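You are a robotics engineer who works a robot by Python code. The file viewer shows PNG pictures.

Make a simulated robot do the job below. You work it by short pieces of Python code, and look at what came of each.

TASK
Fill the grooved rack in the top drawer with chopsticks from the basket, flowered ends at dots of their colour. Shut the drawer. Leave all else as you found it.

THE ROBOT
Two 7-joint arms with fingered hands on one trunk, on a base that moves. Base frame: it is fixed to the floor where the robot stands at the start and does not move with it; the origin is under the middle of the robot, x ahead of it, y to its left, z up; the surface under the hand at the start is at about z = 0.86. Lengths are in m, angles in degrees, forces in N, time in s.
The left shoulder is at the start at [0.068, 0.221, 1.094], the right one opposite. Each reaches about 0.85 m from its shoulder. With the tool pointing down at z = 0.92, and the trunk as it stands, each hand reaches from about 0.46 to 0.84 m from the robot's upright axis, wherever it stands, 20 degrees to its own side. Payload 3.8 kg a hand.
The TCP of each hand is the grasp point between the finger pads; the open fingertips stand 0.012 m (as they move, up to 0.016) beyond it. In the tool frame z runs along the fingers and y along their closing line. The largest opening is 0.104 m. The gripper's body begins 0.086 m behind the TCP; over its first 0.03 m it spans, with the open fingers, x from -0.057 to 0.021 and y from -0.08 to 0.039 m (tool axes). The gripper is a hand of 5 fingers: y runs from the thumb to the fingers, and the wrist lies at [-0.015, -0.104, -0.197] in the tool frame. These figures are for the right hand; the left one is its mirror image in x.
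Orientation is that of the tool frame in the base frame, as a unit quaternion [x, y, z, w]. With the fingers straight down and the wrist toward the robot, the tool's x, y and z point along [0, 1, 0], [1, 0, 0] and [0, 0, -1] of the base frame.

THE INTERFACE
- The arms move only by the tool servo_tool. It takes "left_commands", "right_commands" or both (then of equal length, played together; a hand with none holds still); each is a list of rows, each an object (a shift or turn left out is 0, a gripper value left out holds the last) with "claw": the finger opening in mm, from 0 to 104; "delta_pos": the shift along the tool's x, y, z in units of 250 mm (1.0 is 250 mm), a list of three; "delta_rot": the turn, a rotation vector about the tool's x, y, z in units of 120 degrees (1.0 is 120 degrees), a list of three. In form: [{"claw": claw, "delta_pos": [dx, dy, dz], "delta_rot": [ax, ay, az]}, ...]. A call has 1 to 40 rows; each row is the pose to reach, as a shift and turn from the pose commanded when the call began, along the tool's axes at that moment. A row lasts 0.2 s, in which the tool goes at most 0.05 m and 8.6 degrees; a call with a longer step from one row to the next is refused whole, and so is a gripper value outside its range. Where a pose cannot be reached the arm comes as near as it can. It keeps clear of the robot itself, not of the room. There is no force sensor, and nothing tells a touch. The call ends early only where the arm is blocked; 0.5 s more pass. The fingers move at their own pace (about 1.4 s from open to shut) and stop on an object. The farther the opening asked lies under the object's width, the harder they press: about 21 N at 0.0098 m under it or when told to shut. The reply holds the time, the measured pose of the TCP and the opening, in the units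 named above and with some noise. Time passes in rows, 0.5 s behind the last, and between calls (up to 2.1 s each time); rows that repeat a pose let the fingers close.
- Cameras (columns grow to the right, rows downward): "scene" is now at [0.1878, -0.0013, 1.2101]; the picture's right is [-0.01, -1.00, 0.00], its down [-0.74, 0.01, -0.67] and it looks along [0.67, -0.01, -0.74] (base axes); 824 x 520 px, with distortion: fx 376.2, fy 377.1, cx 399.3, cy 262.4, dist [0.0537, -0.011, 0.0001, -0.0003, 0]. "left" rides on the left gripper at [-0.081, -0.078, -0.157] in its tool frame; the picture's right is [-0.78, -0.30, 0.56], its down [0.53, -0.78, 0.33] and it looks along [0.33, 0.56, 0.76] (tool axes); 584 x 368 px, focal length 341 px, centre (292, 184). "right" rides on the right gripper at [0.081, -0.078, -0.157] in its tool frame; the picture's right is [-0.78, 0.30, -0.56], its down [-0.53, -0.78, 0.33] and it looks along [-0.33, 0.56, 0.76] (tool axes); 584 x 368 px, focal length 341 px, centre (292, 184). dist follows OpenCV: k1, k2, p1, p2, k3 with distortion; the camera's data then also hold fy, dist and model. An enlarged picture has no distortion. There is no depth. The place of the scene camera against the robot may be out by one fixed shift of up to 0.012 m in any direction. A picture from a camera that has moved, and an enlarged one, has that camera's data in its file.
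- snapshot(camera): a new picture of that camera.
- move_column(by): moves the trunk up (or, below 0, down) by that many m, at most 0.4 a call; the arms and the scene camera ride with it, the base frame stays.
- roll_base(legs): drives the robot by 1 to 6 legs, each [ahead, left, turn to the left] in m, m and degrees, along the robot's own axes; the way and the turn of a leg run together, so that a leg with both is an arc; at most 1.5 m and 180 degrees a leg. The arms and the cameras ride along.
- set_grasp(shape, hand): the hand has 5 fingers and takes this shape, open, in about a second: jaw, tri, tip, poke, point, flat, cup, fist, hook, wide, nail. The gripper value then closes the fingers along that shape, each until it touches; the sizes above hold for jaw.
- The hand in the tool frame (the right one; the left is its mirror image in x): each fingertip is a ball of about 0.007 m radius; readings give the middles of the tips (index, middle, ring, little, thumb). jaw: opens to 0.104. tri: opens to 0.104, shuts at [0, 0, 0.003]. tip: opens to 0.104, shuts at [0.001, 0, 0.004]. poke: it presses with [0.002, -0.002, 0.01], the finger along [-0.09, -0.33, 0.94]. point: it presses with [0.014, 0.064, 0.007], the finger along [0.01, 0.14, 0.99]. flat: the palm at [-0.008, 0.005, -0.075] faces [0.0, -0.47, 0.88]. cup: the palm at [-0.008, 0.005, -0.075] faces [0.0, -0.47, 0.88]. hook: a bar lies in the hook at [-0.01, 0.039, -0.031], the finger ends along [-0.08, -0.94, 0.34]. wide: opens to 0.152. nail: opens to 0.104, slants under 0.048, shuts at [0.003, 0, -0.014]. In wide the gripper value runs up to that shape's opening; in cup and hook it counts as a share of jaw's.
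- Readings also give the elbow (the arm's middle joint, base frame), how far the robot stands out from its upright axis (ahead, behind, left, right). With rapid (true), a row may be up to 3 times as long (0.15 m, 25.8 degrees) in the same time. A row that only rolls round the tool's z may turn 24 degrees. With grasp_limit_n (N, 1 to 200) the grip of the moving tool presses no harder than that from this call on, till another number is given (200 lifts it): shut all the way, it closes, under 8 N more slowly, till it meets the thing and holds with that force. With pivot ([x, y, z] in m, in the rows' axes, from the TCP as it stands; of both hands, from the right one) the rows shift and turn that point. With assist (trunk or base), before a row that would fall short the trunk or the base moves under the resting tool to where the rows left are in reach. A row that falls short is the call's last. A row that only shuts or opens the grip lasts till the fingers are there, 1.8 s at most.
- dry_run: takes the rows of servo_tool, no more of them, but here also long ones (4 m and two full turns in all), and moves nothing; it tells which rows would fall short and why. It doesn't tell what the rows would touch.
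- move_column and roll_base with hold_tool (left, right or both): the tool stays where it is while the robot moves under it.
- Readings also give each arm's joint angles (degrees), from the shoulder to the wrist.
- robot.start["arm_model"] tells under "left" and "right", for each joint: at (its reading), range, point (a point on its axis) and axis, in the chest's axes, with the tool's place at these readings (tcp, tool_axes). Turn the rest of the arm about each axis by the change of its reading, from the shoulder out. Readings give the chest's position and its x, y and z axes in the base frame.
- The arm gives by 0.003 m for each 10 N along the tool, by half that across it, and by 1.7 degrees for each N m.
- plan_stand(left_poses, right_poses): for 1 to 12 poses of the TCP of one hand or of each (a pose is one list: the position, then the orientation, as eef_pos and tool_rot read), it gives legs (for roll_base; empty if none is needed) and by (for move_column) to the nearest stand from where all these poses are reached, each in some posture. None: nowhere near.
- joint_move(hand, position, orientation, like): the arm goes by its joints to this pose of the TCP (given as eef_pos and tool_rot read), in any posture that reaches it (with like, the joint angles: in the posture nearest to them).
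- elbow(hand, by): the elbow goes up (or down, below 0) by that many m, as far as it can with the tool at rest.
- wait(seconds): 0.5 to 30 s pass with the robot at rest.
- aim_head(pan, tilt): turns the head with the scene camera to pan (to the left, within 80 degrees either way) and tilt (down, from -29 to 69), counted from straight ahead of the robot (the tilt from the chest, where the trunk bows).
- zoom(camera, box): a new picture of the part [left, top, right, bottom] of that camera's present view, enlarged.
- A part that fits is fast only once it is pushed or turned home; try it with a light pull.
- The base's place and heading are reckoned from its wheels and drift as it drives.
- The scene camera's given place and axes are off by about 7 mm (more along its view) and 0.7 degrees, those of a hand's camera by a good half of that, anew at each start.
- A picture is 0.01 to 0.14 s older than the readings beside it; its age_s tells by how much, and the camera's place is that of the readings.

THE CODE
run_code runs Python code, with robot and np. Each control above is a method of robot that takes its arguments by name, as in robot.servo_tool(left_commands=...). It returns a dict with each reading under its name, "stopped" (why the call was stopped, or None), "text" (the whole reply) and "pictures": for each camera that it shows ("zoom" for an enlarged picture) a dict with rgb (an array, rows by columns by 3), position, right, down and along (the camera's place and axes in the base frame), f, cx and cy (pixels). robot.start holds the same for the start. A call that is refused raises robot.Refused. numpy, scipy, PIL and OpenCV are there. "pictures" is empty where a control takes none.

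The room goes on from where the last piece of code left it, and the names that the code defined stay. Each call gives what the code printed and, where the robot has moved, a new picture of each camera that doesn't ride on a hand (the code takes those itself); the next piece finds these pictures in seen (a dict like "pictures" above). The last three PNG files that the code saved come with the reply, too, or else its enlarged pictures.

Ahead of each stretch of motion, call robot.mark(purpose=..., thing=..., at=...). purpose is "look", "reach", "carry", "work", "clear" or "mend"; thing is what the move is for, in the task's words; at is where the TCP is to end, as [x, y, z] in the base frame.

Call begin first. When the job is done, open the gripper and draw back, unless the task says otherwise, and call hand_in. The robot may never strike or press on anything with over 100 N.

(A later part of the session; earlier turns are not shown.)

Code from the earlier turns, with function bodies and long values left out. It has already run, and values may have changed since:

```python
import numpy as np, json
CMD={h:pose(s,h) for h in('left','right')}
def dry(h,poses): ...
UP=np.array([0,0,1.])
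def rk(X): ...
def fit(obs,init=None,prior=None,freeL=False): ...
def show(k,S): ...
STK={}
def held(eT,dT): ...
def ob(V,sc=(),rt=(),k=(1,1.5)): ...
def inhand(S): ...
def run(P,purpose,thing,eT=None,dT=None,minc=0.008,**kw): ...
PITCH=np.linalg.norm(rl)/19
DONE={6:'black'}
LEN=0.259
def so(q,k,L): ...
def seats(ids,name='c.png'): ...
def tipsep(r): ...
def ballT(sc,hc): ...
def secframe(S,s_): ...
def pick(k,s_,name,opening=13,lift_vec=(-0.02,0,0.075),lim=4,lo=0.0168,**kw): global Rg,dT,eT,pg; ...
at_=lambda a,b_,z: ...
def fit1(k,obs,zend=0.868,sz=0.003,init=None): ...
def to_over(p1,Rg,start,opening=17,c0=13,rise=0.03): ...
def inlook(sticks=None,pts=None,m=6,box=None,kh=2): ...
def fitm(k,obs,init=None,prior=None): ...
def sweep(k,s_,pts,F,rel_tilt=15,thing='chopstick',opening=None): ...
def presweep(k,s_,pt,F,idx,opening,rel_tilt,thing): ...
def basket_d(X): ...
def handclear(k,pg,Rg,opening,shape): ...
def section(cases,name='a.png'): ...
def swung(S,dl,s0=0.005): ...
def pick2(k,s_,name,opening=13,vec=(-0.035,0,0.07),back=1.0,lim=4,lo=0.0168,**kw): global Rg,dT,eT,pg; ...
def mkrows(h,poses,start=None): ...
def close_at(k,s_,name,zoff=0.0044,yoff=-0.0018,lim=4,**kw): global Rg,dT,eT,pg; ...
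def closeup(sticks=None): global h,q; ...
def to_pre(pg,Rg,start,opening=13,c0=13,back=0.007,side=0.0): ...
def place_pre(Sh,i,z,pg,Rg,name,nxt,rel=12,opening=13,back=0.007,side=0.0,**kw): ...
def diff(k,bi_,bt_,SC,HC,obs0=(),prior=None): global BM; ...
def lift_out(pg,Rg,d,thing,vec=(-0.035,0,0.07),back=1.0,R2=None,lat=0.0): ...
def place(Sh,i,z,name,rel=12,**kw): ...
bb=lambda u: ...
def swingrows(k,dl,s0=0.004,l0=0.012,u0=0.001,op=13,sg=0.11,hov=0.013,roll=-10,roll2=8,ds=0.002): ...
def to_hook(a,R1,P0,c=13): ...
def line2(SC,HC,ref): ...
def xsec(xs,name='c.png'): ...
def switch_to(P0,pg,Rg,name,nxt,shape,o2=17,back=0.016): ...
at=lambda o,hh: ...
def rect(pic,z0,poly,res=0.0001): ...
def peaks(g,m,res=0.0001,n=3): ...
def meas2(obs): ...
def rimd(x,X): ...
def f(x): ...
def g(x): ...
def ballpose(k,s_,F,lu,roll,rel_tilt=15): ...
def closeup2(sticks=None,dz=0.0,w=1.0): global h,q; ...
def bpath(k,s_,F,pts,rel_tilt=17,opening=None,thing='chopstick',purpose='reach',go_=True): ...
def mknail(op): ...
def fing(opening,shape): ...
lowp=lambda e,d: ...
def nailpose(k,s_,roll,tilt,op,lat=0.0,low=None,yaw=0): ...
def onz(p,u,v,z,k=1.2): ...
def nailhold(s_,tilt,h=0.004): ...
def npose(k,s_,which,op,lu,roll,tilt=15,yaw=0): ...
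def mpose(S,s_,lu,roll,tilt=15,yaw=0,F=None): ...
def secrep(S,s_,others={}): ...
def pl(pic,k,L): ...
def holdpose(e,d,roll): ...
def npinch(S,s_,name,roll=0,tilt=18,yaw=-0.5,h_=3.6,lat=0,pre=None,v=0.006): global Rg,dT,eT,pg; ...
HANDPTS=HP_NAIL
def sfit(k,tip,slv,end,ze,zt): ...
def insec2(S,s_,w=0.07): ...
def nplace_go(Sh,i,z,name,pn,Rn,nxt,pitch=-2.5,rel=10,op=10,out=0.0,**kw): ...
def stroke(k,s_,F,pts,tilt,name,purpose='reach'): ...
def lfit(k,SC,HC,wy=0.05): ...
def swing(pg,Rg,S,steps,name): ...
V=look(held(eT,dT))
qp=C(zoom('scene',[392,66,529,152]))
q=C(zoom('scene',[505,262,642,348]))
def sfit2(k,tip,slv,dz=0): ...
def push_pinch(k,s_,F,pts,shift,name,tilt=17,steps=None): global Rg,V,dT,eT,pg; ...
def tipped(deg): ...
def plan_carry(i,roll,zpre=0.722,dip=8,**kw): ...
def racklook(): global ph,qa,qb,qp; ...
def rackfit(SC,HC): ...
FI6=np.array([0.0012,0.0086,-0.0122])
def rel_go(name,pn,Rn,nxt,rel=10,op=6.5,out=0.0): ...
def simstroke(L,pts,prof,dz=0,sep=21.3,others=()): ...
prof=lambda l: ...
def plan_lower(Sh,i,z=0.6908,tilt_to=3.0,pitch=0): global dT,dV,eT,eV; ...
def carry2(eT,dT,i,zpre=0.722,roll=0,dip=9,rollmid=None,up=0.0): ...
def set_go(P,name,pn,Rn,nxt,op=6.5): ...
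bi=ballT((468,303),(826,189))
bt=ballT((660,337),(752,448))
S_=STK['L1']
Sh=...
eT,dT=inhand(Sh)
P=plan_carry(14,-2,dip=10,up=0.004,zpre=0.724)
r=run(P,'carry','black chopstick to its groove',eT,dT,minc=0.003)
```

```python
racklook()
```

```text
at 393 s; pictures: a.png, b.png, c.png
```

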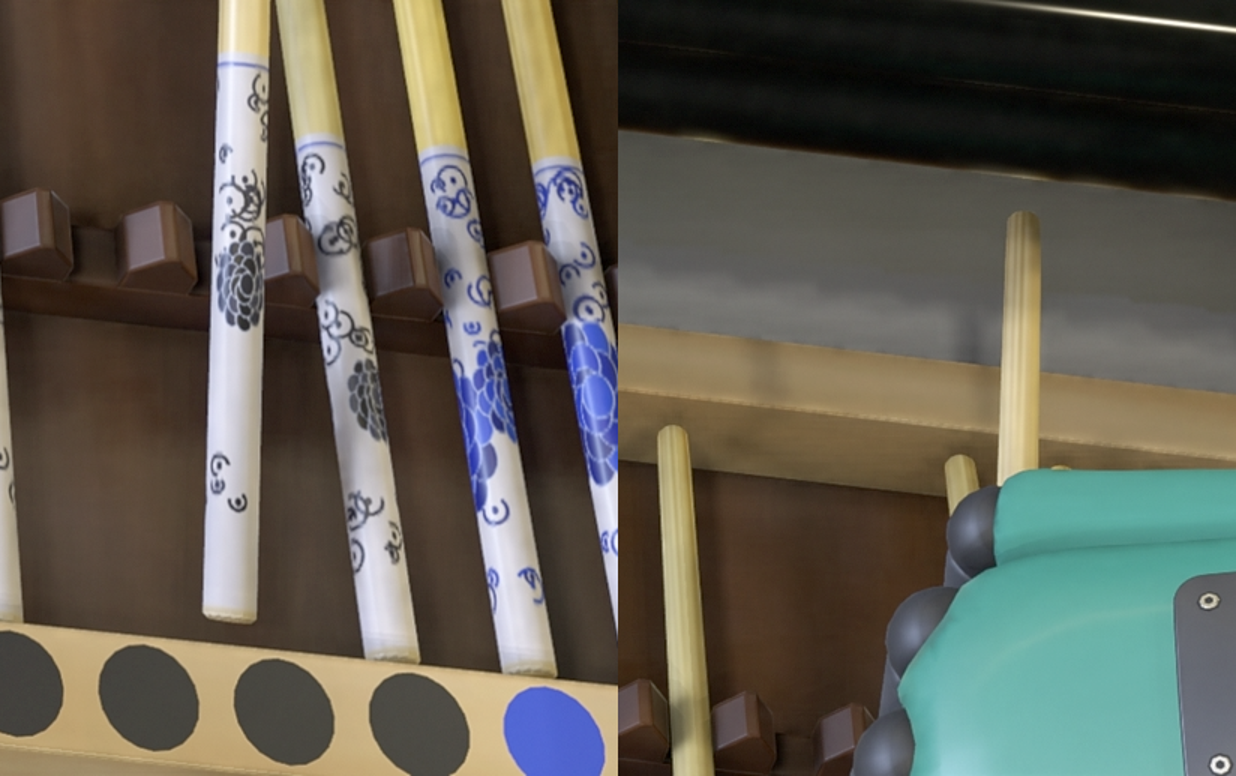

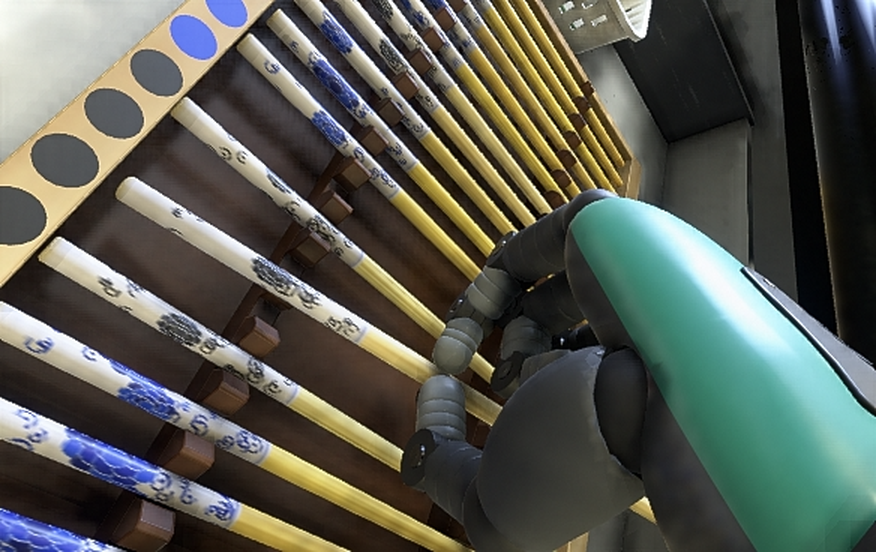

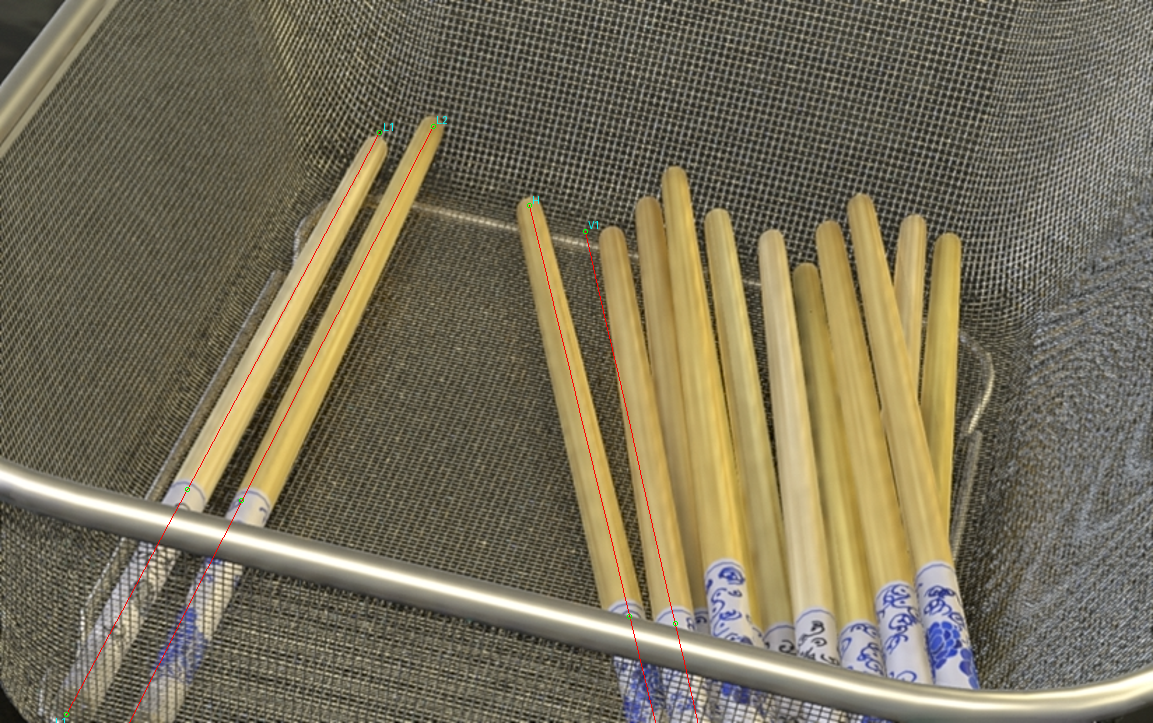

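```python
Sh=rackfit([('e',229,614),('s',244,60),('t',1023,221),('o',1019,460)],[('e',125,189),('s',364,335),('o',495,412)])
STK['L2']=fit(so(qp,1.4,[('t',432,125),('s',250,500),('o',195,620)]),STK['L2'],prior=lambda e,d:[(e[2]-0.875)/0.001,((e+d*LEN)[2]-0.8835)/0.002]);show('L2',STK['L2'])
STK['L1']=fit(so(qp,1.4,[('t',375,145),('s',186,492),('o',110,635)]),STK['L1'],prior=lambda e,d:[(e[2]-0.880)/0.001,((e+d*LEN)[2]-0.880)/0.002]);show('L1',STK['L1'])
sfit2('H',(530,206),(626,612));sfit2('V1',(612,235),(671,618))
print(insec2(STK['L2'],0.109,0.095))
P=plan_lower(Sh,14,tilt_to=4)
pn,Rn=mpose(STK['L2'],0.109,(6.5,17),15,tilt=17,F=FI6,yaw=0)
print(pn,dry('right',[(pn,Rn,None)])[:22],handclear('L2',pn,Rn,6.5,'nail'),handclear('L2',*mpose(STK['L2'],0.109,(6.5,9.6),15,tilt=17,F=FI6),6.5,'nail'))
```

```text
end [ 0.0144 -0.2743  0.6873] tip [ 0.2602 -0.2845  0.7684] cost 2.6 pitch 18.2 groove b -0.2788
in tool: dir [-0.9962 -0.0323 -0.0806] yaw -1.9 tilt -4.6 grip at 0.1166 nearest [ 0.0008 -0.0038 -0.008 ]
L2 end [0.5566 0.3613 0.875 ] az -8.4 pitch 1.9 L 0.2590 cost 0.2 tip [0.8127 0.3236 0.8837]
L1 end [0.5512 0.3745 0.8801] az -8.6 pitch -0.1 L 0.2590 cost 0.1 tip [0.8073 0.3359 0.8795]
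H end [0.5374 0.2606 0.8775] az 8.5 pitch -0.1 L 0.2590 cost 0.0 tip [0.7935 0.2987 0.8771]
V1 end [0.5313 0.2581 0.8831] az 4.7 pitch -1.7 L 0.2590 cost 0.0 tip [0.7893 0.279  0.8753]
{'L1': (11.9, 1.2, 116), 'L2': (0.0, 0.0, 109), 'H': (-68.1, -1.3, 118), 'V1': (-78.3, 0.8, 122), 'H2': (-89.1, -0.1, 116), 'Q': (-93.3, 7.7, 107)}
in tool: dir [-0.9962 -0.0323 -0.0806] yaw -1.9 tilt -4.6 grip at 0.1166 nearest [ 0.0008 -0.0038 -0.008 ]
turn [-0.6  9.6  2.6] shift [ 0.0024  0.0007 -0.0353]
{'hand-counter': 0.028} every row is in reach

[ 0.0128 -0.2768  0.6905] [ 0.0692 -0.2778  0.704 ] [ 0.2646 -0.2813  0.7507]
[ 0.0119 -0.2794  0.694 ] [ 0.0693 -0.2791  0.7026] [ 0.268  -0.2781  0.7327]
[ 0.0119 -0.2794  0.6826] [ 0.0693 -0.2791  0.6913] [ 0.268  -0.2781  0.7214]
[ 0.0119 -0.2794  0.6752] [ 0.0693 -0.2791  0.6839] [ 0.268  -0.2781  0.714 ]
[ 0.0119 -0.2794  0.6732] [ 0.0693 -0.2791  0.6819] [ 0.268  -0.2781  0.712 ]
[0.669  0.3459 0.8826] every row is in reach
 {'basket': '2(4)'} {'L1': '0.4', 'basket': '-0(4)'}
at 393 s; pictures: scene
```

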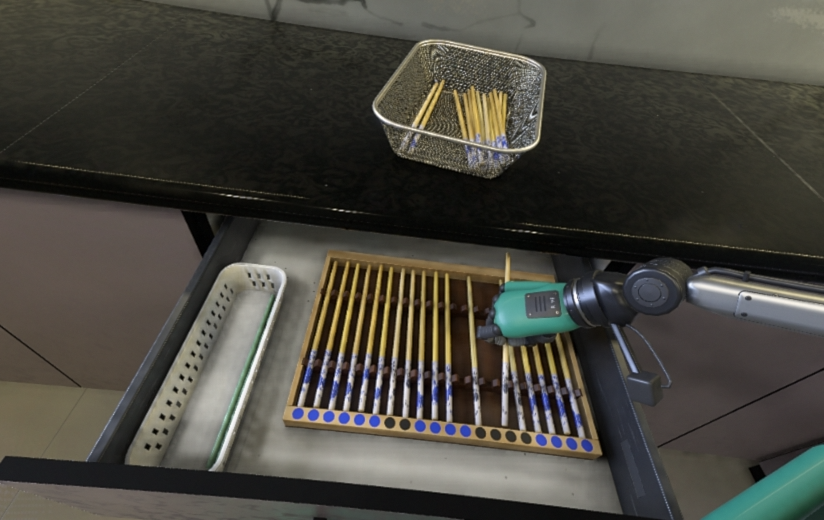

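```python
P=[(p+UP*0.0006,R,c) for p,R,c in P];P.append(P[-1])
r=set_go(P,'black chopstick',pn,Rn,'last blue chopstick')
closeup2({k:STK[k] for k in['L2','L1']},dz=0.008,w=1.3);seats([14,15])
```

```text
right at [0.3573 0.1765 0.682 ] err [ 0.0015 -0.0009 -0.0013] rot err [-0.1   0.01  0.07] gap 0.0102 q [101.3, 94.3, -127.4, 113.6, 111.4, -31.7, -70.7] elbow [0.1906, -0.1234, 1.0755]
t 395.4 stopped None
21 rows {'hand-counter': 0.023, 'hand-rim': 0.006} every row is in reach
right at [0.6692 0.3468 0.8815] err [ 0.0002  0.0009 -0.0011] rot err [-0.14  0.13  0.04] gap 0.0066 q [93.0, 55.1, -84.7, 60.8, 122.4, -40.0, -68.1] elbow [0.3167, 0.0348, 1.0644]
t 400.0 stopped None
at 400 s; pictures: scene, a.png, b.png, c.png
```

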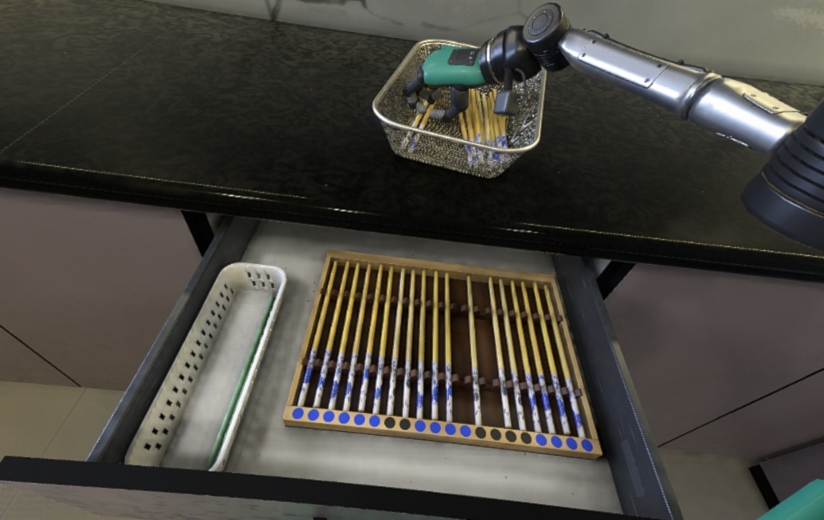

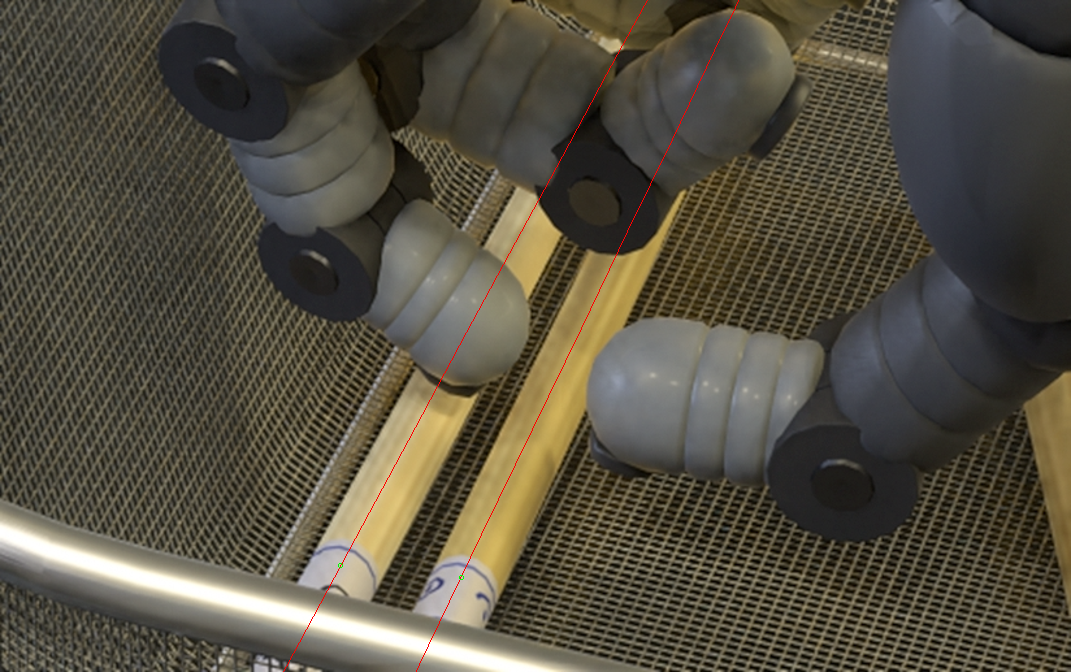

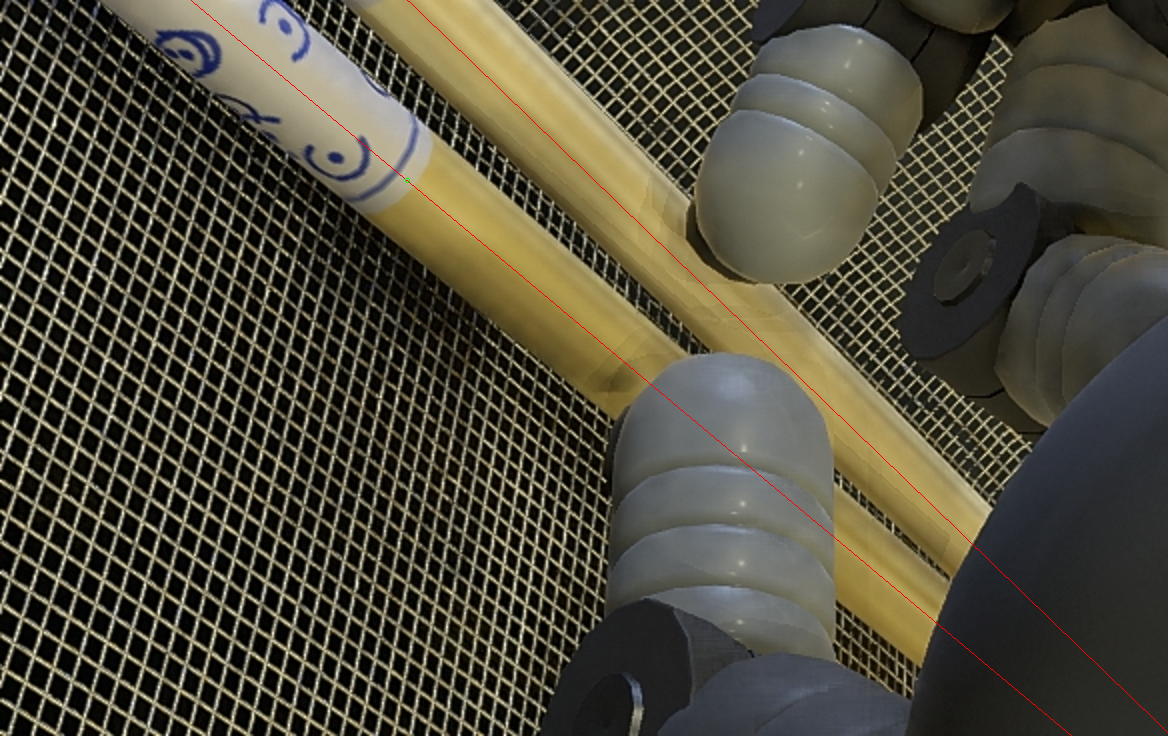

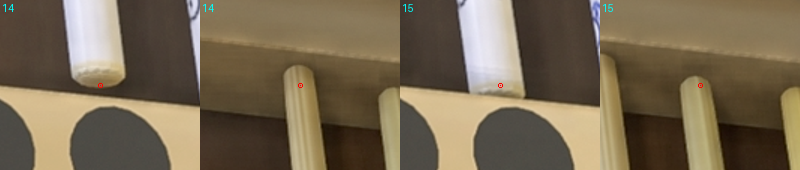

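```python
DONE[14]='black'
bi=ballT((468,322),(786,194));bt=ballT((659,394),(723,463));BM=(bi+bt)/2
lfit('L2',[(608,265),(520,450),(463,570,'s')],[(185,5),(398,172,'s'),(640,378),(890,590)])
lfit('L1',[(535,210),(410,435),(343,555,'s')],[(425,5),(680,252),(950,520)])
secrep(STK['L2'],0.109,{k:STK[k] for k in['L1','H','V1']});inhand(STK['L2'])
```

```text
[0.6629 0.3529 0.8956] [0.0005, 0.0005] tool [ 0.0031  0.0092 -0.0126]
[0.6604 0.3311 0.8919] [0.0002, 0.0002] tool [ 0.002  -0.0129 -0.0144]
L2 end [0.5568 0.3614 0.8744] az -8.2 pitch 1.8 L 0.2590 cost 0.8 tip [0.813  0.3244 0.8828]
L1 end [0.5518 0.375  0.881 ] az -8.9 pitch -0.2 L 0.2590 cost 0.1 tip [0.8077 0.3349 0.8802]
{'idx': (6.7, 17.7, 107), 'th': (-15.1, 14.0, 107), 'L1': (11.3, 2.7, 109), 'H': (-68.4, -0.6, 109), 'V1': (-78.6, 1.5, 109)}
in tool: dir [-0.9557  0.0022  0.2942] yaw 0.1 tilt 17.1 grip at 0.1135 nearest [ 0.0012 -0.0019  0.004 ]
at 400 s; pictures: none, as the robot has not moved
```

```python
pts=[(6.8,13,15,None,-1),(6.6,10.2,15,None,-1),(3.5,8.7,15,None,-1),(0,7.7,14,None,-1),(-4,6.8,12,None,-1),(-9,6.1,9,None,-1),(-14,5.7,6,None,-1),(-19,5.5,4,None,-1.5,-1),(-24,5.5,3,None,-2,-2),(-27,5.2,2,None,-2,-3)]
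r=stroke('L2',0.109,bi,pts,17,'blue chopstick in the basket')
closeup2({k:STK[k] for k in['L2','L1']},dz=0.008,w=1.3)
```

```text
right at [0.6642 0.3088 0.8728] err [-0.0007 -0.0011  0.001 ] rot err [0.22 0.12 0.16] gap 0.0059 q [98.7, 54.3, -91.2, 58.8, 114.7, -49.2, -65.7] elbow [0.3196, 0.037, 1.0819]
t 402.5 stopped None
sep 0.0206 [0.0031, 0.0098, -0.013] [0.002, -0.0107, -0.0148]
at 402 s; pictures: scene, a.png, b.png
```

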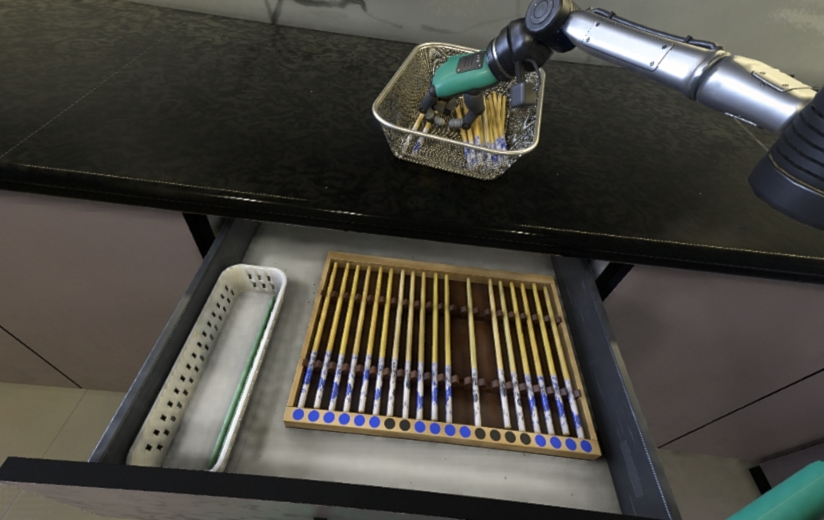

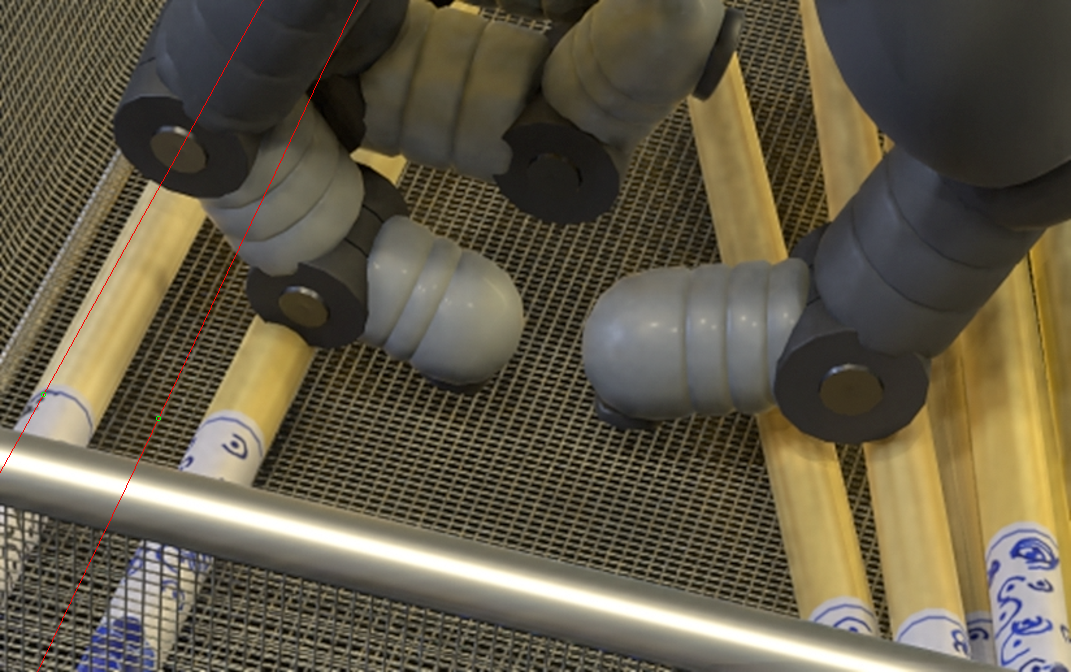

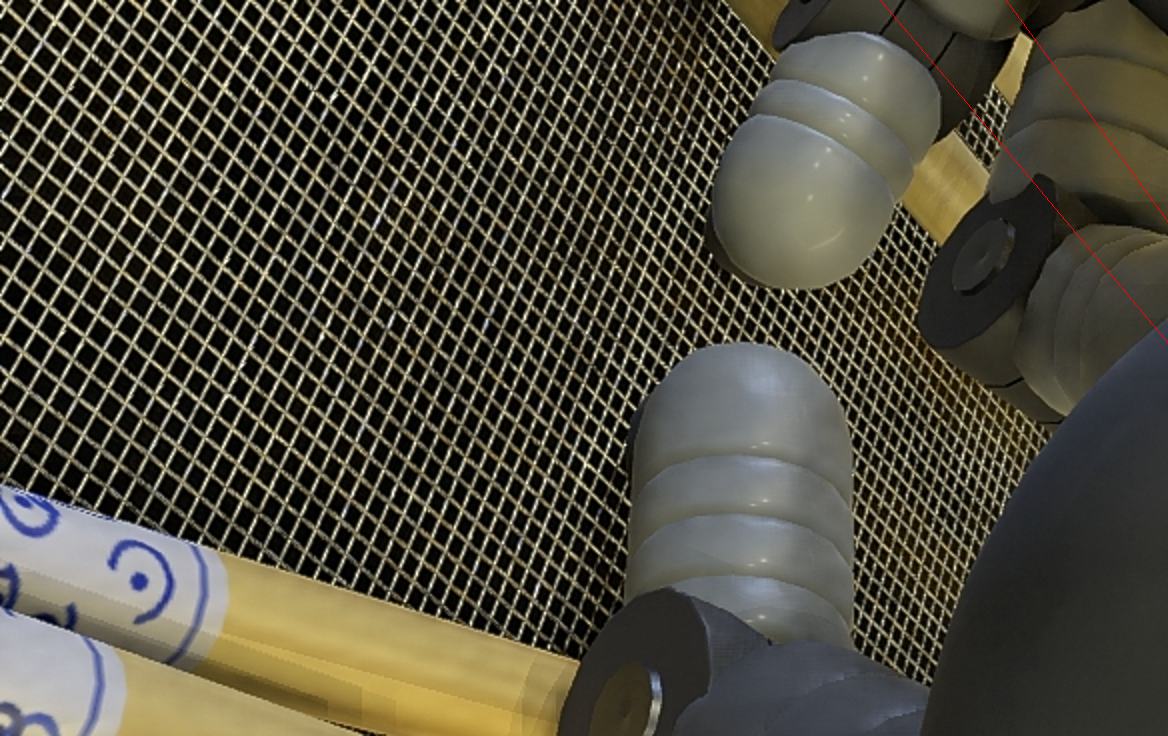

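```python
bi=ballT((461,322),(803,200));bt=ballT((652,346),(741,452));BM=(bi+bt)/2
lfit('L2',[(278,345),(228,425,'s'),(150,590),(115,660)],[(760,12),(945,190)],wy=0.05)
S_=STK['L1'];STK['L1']=fit(so(q,1.3,[('o',168,215),('s',60,400)]),S_,prior=lambda e,d:[(e[2]-0.8805)/0.001,((e+d*LEN)[2]-0.880)/0.002]);show('L1',STK['L1'])
secrep(STK['L2'],0.109,{k:STK[k] for k in['L1','H','V1']})
```

```text
[0.6601 0.3182 0.884 ] [0.0004, 0.0004] tool [ 0.0013  0.0082 -0.0131]
[0.6582 0.297  0.8853] [0.0001, 0.0001] tool [ 0.0006 -0.0131 -0.015 ]
L2 end [0.5603 0.3552 0.8716] az -9.3 pitch 2.0 L 0.2590 cost 5.1 tip [0.8157 0.3132 0.8806]
L1 end [0.5521 0.3743 0.8805] az -9.7 pitch -0.1 L 0.2590 cost 0.0 tip [0.8074 0.3306 0.88  ]
{'idx': (-20.4, 8.7, 105), 'th': (-41.6, 10.0, 107), 'L1': (16.7, 4.9, 109), 'H': (-59.8, 1.9, 109), 'V1': (-70.3, 3.9, 109)}
at 402 s; pictures: none, as the robot has not moved
```

```python
S_=STK['L2'];STK['L2']=fit(so(q,1.3,[('o',278,345),('s',228,425),('o',150,590),('o',115,660)]),S_,prior=lambda e,d:[(e[2]-0.8745)/0.001,((e+d*LEN)[2]-0.883)/0.002]);show('L2',STK['L2'])
secrep(STK['L2'],0.109,{k:STK[k] for k in['L1','H','V1']})
pts=[(-20,11.5,2,None,-3),(-13,14,5,None,-2),(-2,14,10,None,-1),(7,13.3,14,None,-1),(8.3,10.5,14,None,-1),(5.8,9.3,14,None,-1),(2.3,8.0,13,None,-1),(-2,6.7,10,None,-1),(-7,5.5,6,None,-1.5,-1),(-12,4.7,3,None,-2,-2)]
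r=stroke('L2',0.109,FI6,pts,17,'blue chopstick in the basket',purpose='mend')
closeup2({k:STK[k] for k in['L2','L1']},dz=0.008,w=1.3)
```

```text
L2 end [0.5576 0.3552 0.8745] az -9.6 pitch 1.9 L 0.2590 cost 0.6 tip [0.8128 0.3122 0.883 ]
{'idx': (-19.5, 6.0, 107), 'th': (-40.7, 7.2, 109), 'L1': (17.6, 2.2, 109), 'H': (-59.8, -0.8, 109), 'V1': (-70.1, 1.3, 109)}
right at [0.6638 0.3162 0.8696] err [-0.0011 -0.0008 -0.0015] rot err [ 0.18 -0.12 -0.04] gap 0.0072 q [97.7, 54.4, -90.3, 60.4, 111.9, -46.7, -61.2] elbow [0.3206, 0.039, 1.0779]
t 404.9 stopped None
sep 0.0211 [0.0042, 0.0103, -0.0141] [0.002, -0.0107, -0.0148]
at 405 s; pictures: scene, a.png, b.png
```

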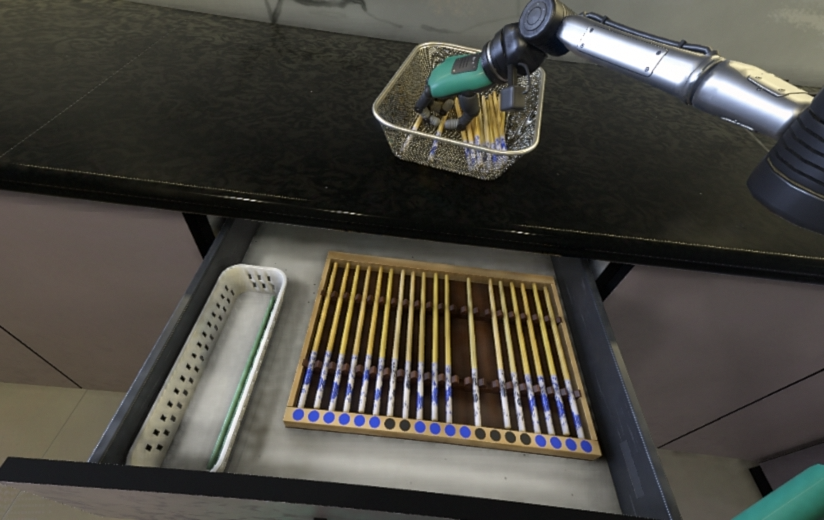

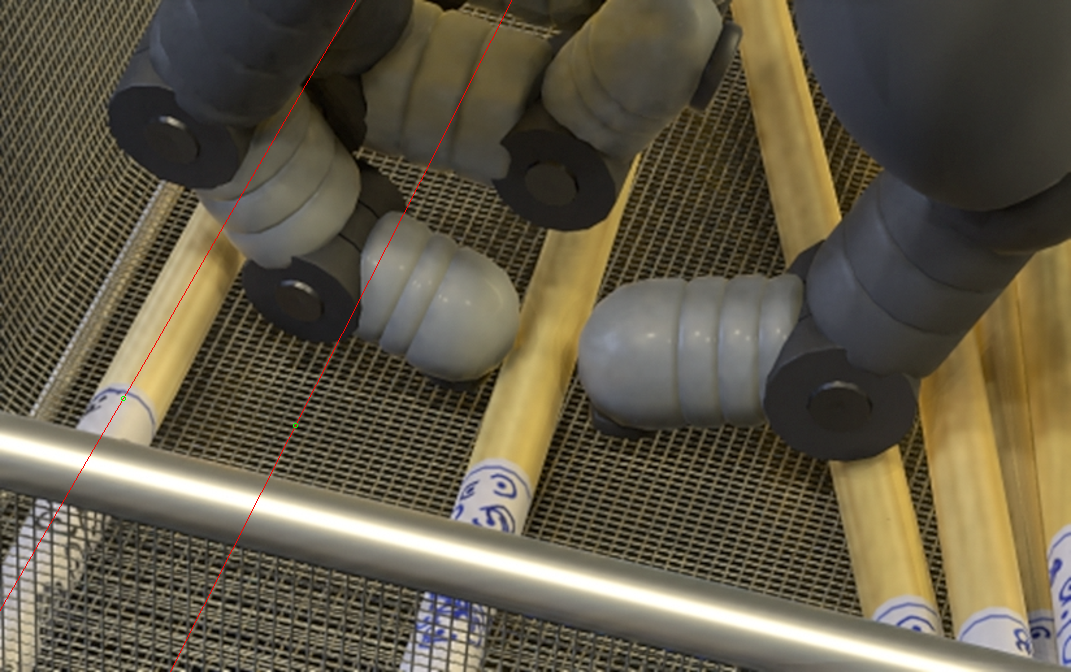

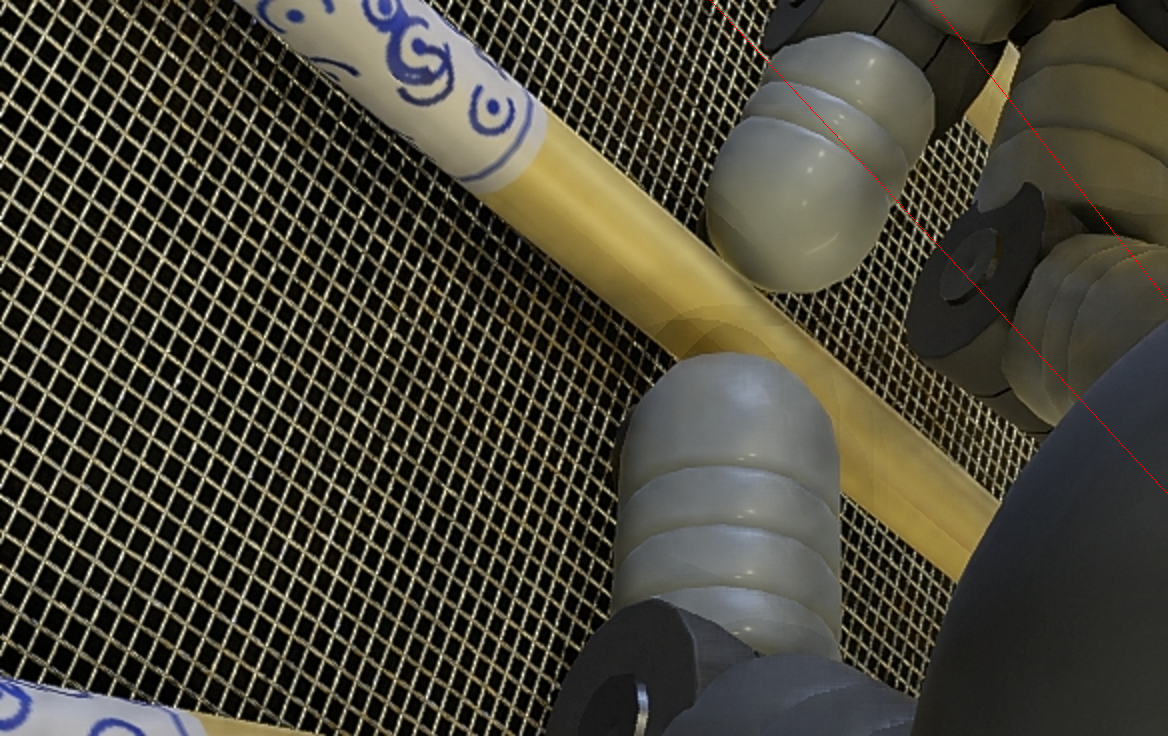

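```python
bi=ballT((457,317),(798,204));bt=ballT((648,355),(728,463));BM=(bi+bt)/2
lfit('L2',[(582,240),(535,370),(499,472,'s')],[(325,5),(510,150,'s'),(720,318),(950,515)],wy=0.1)
secrep(STK['L2'],0.109,{k:STK[k] for k in['L1','H','V1']});e_,d_=inhand(STK['L2']);s_now=float((bi-e_)@d_);print(s_now)
X0,l,u=secframe(STK['L2'],s_now);p,R=CMD['right'];hm=float((p+R.apply(BM)-X0)@u*1000);print('h',hm)
```

```text
[0.6617 0.3255 0.8821] [0.0002, 0.0002] tool [ 0.0006  0.0086 -0.0113]
[0.6587 0.304  0.8826] [0.0, 0.0] tool [ 0.0002 -0.0131 -0.0129]
L2 end [0.5523 0.3271 0.8739] az -6.0 pitch 2.0 L 0.2590 cost 1.4 tip [0.8098 0.3001 0.8831]
{'idx': (9.8, 4.3, 109), 'th': (-11.9, 4.8, 108), 'L1': (39.5, 2.5, 109), 'H': (-37.6, -0.5, 109), 'V1': (-47.8, 1.6, 109)}
in tool: dir [-0.9557  0.0275  0.293 ] yaw 1.6 tilt 17.0 grip at 0.1128 nearest [-0.002  -0.0014 -0.0065]
0.10919584235749678
h 4.567700816866209
at 405 s; pictures: none, as the robot has not moved
```

```python
r=push_pinch('L2',0.109,bi,[(9.8,2.6,1,0,1)],-1,'blue chopstick in the basket')
```

```text
right at [0.6653 0.3147 0.8681] err [ 0.0005 -0.0019 -0.0016] rot err [-0.09 -0.08 -0.09] gap 0.004 q [98.3, 53.5, -91.0, 59.6, 110.6, -48.2, -60.8] elbow [0.321, 0.0422, 1.0834]
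t 406.2 stopped None
sep 0.0184 [0.0042, 0.0081, -0.0132] [0.0032, -0.0102, -0.0153]
right at [0.6438 0.3191 0.9474] err [-0.      0.0001  0.0007] rot err [-0.22  0.05  0.08] gap 0.0033 q [107.0, 53.3, -90.2, 59.2, 113.0, -61.3, -58.8] elbow [0.3227, 0.0441, 1.1112]
t 407.9 stopped None
sep 0.0184 [0.0042, 0.0081, -0.0132] [0.0032, -0.0102, -0.0153]
at 408 s; pictures: scene, a.png, b.png
```

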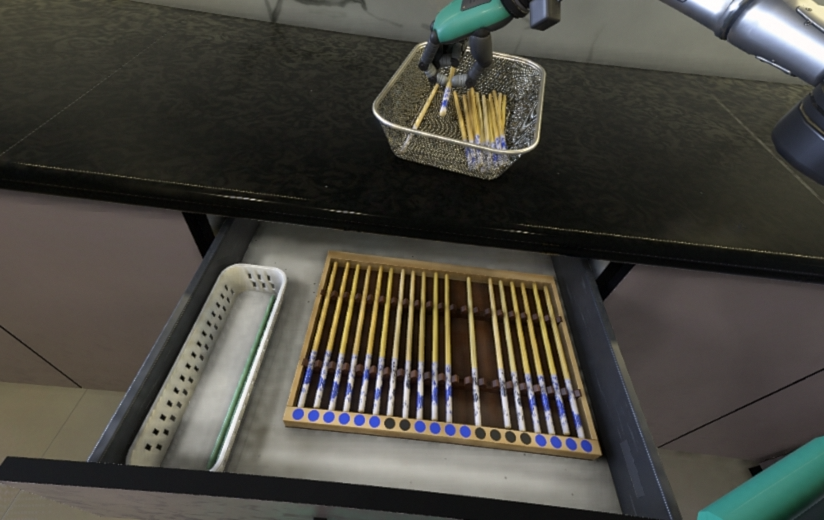

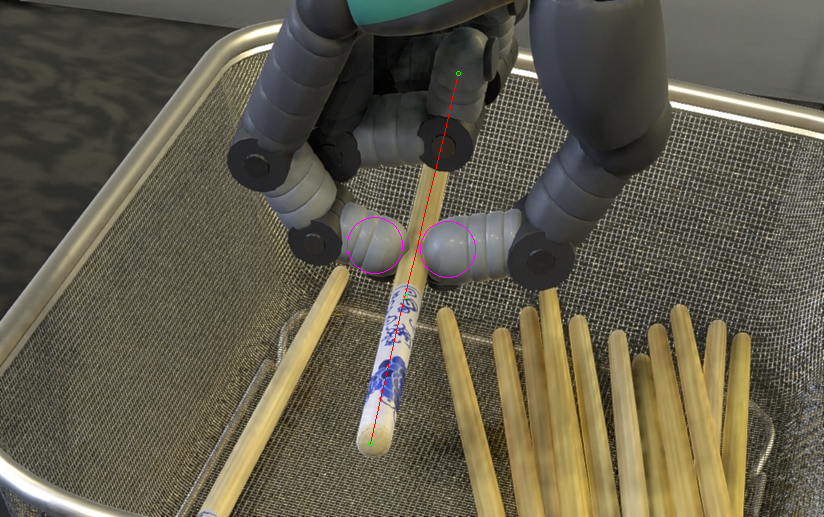

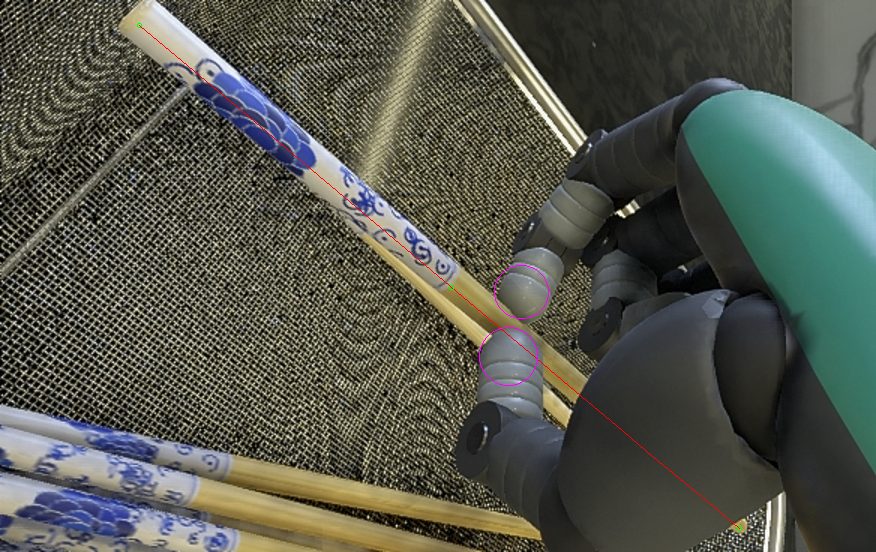

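```python
Sh=fit(ob(V,[('e',374,440),('s',407,291),('o',433,178)],[('e',135,14),('s',450,277),('o',578,384),('t',741,526)]),held(eT,dT));show('L2',Sh);eT,dT=inhand(Sh)
GI=11;P=plan_carry(11,2.5,dip=6,up=0.012,zpre=0.726);STK.pop('L2')
r=run(P,'carry','blue chopstick to its groove',eT,dT,minc=0.003);print(tipsep(r))
```

```text
L2 end [0.529  0.3224 0.963 ] az -2.8 pitch -2.5 L 0.2590 cost 1.7 tip [0.7875 0.3099 0.9517]
in tool: dir [-0.956   0.0214  0.2927] yaw 1.3 tilt 17.0 grip at 0.1154 nearest [-0.0034 -0.002  -0.0108]
18 {'stick-counter': 0.03, 'stick-rim': 0.021} every row is in reach

tilt 9 {'stick-counter': 0.023, 'stick-front': 0.039, 'stick-rim': 0.03}
tilt 25 {'stick-counter': 0.034, 'stick-rim': 0.032}
18 rows {'stick-counter': 0.03, 'stick-rim': 0.021} every row is in reach
right at [0.3494 0.2347 0.712 ] err [-0.0002 -0.0011 -0.0028] rot err [-0.34 -0.12  0.12] gap 0.0032 q [98.1, 97.1, -123.9, 128.0, 73.7, -18.7, -37.2] elbow [0.1839, -0.1292, 1.0713]
t 412.0 stopped None
0.018447222013083703
at 412 s; pictures: scene
```

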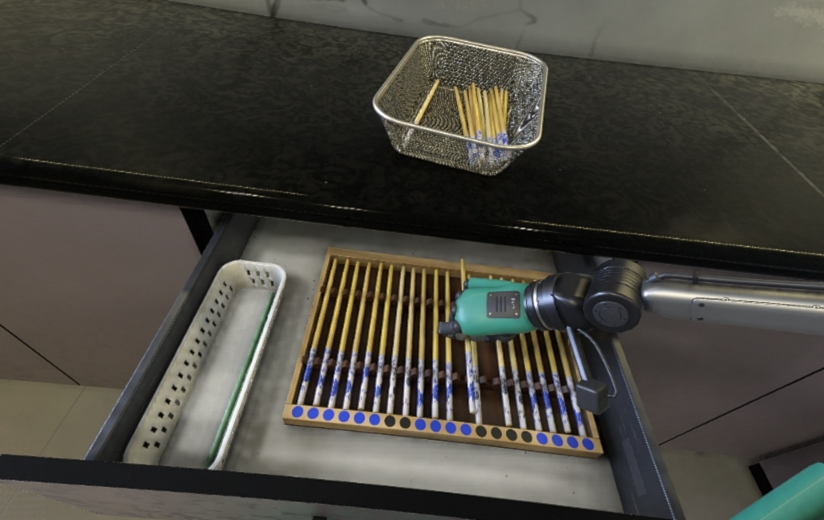

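```python
racklook()
```

```text
at 412 s; pictures: a.png, b.png, c.png
```

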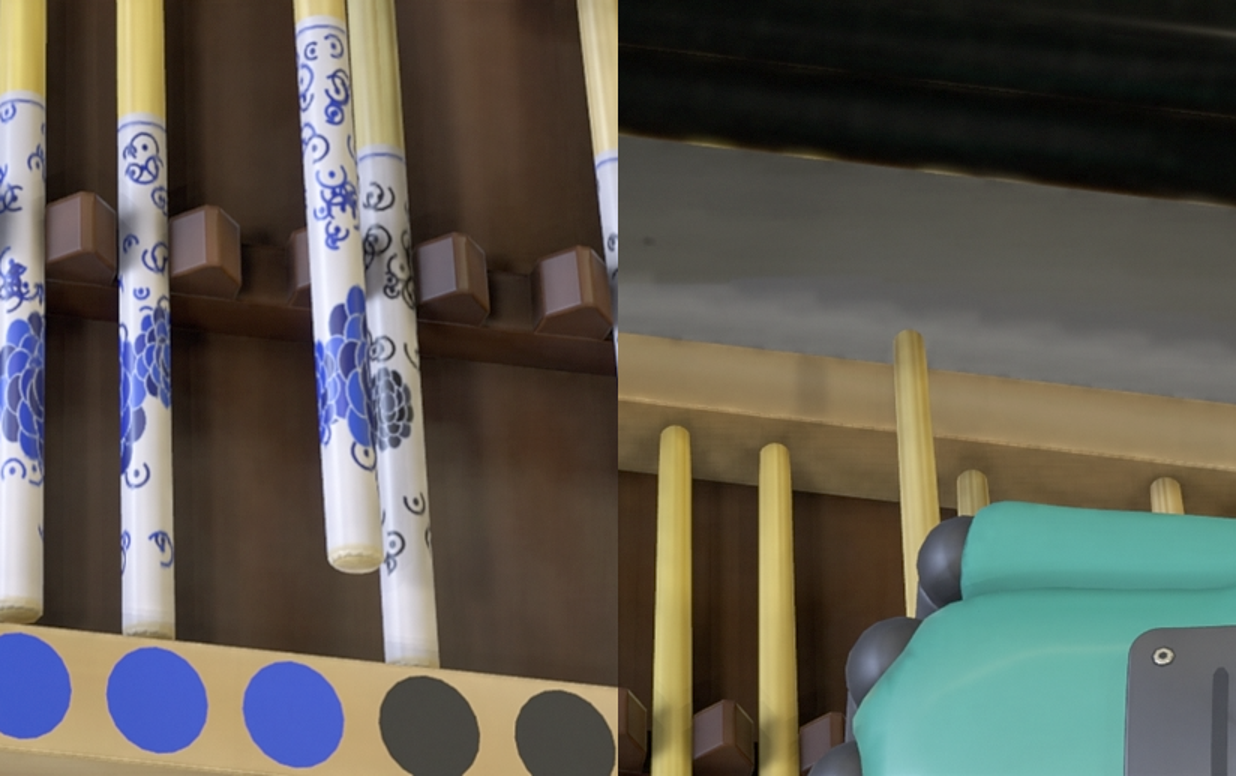

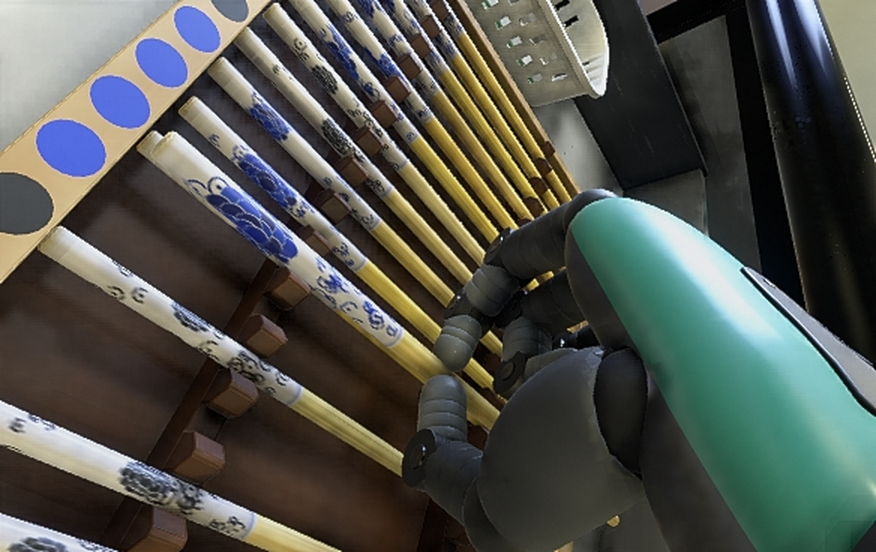

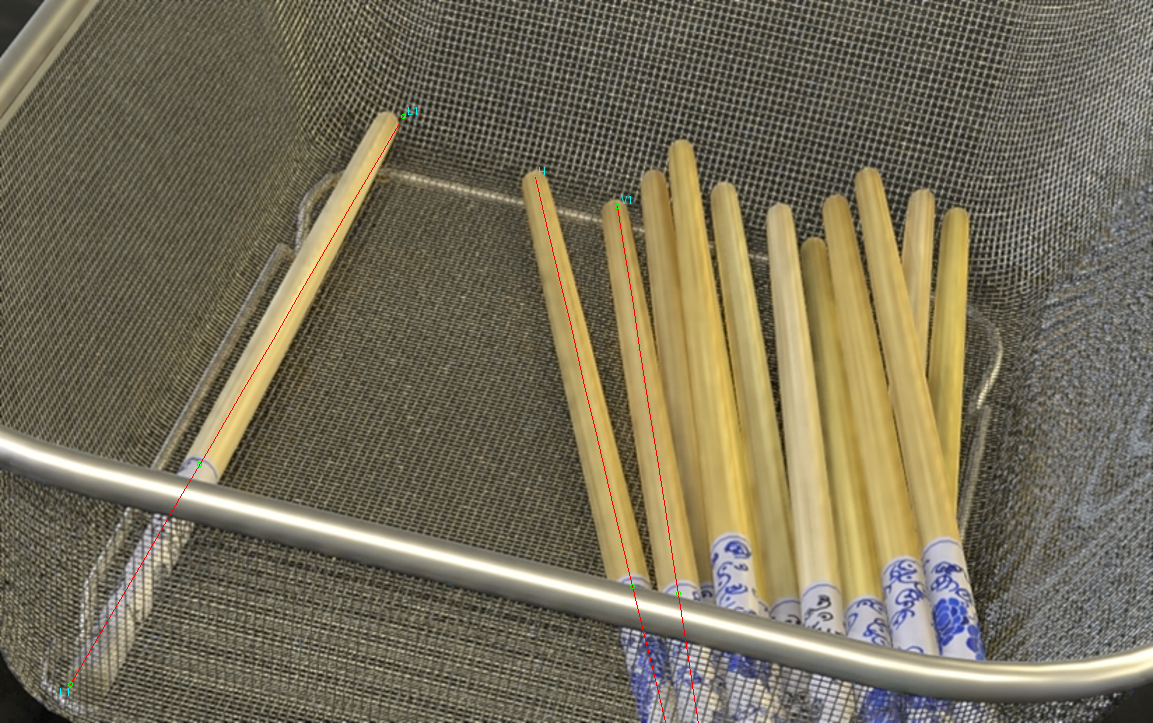

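```python
Sh=rackfit([('e',355,557),('s',320,24),('t',908,339),('o',922,540)],[('e',165,146),('s',393,340),('o',492,420),('t',615,521)])
STK['L1']=fit(so(qp,1.4,[('t',387,120),('s',198,469),('o',120,620)]),STK['L1'],prior=lambda e,d:[(e[2]-0.8795)/0.001,((e+d*LEN)[2]-0.880)/0.002]);show('L1',STK['L1'])
print(insec2(STK['L1'],0.109,0.095))
P=plan_lower(Sh,11,z=0.6955,tilt_to=0,pitch=-3)
p,R,_=P[-1];A=mknail(10)[:15];Y=rk(p+R.apply(A[:,:3]))
for i in(10,12): print(i,(np.hypot(Y[:,1]+i*PITCH,Y[:,2]-0.6888)-A[:,3]-0.0033).min().round(4))
for ro in(15,20,24):
    pn,Rn=mpose(STK['L1'],0.109,(7,17),ro,tilt=17,F=FI6,yaw=0);pe,Re=mpose(STK['L1'],0.109,(6.5,8.5),ro,tilt=17,F=FI6)
    print(ro,dry('right',[(CMD['right'][0]+[-0.03,0,0.3],Rn,None),(pn+UP*0.1,Rn,None),(pn,Rn,None)])[:22],handclear('L1',pn,Rn,6.5,'nail'),handclear('L1',pe,Re,6.5,'nail'),((pe+Re.apply(A[:,:3]))[:,2]-A[:,3]).min().round(4),'cam',(pe+Re.apply(HANDPTS[0,:3])).round(3))
```

```text
end [ 0.0117 -0.2217  0.7222] tip [ 0.2707 -0.2194  0.7233] cost 3.5 pitch 0.3 groove b -0.2191
in tool: dir [-0.9569  0.0308  0.2888] yaw 1.8 tilt 16.8 grip at 0.1144 nearest [-0.0024 -0.0038 -0.0077]
L1 end [0.5506 0.3726 0.8796] az -8.5 pitch -0.0 L 0.2590 cost 0.2 tip [0.8067 0.3342 0.8795]
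{'L1': (0.0, 0.0, 109), 'H': (-80.5, -2.2, 110), 'V1': (-90.1, 0.1, 114)}
in tool: dir [-0.9569  0.0308  0.2888] yaw 1.8 tilt 16.8 grip at 0.1144 nearest [-0.0024 -0.0038 -0.0077]
turn [-0.2  3.2 -0.5] shift [-0.001   0.0015 -0.0272]
{} every row is in reach

[ 0.0109 -0.2191  0.7186] [ 0.0688 -0.2191  0.7156] [ 0.2695 -0.2191  0.7051]
[ 0.0109 -0.2191  0.7097] [ 0.0688 -0.2191  0.7066] [ 0.2695 -0.2191  0.6961]
[ 0.0109 -0.2191  0.7039] [ 0.0688 -0.2191  0.7008] [ 0.2695 -0.2191  0.6903]
[ 0.0109 -0.2191  0.7023] [ 0.0688 -0.2191  0.6992] [ 0.2695 -0.2191  0.6887]
10 0.0029
12 0.0034
15 right hand would fall  {'basket': '-7(4)'} {'basket': '-10(4)'} 0.8748 cam [0.525 0.268 0.977]
20 right hand would fall  {'basket': '-4(4)'} {'basket': '-7(4)'} 0.8718 cam [0.524 0.261 0.967]
24 right hand would fall  {'basket': '-2(2)'} {'basket': '-5(2)'} 0.8685 cam [0.523 0.256 0.958]
at 412 s; pictures: scene
```

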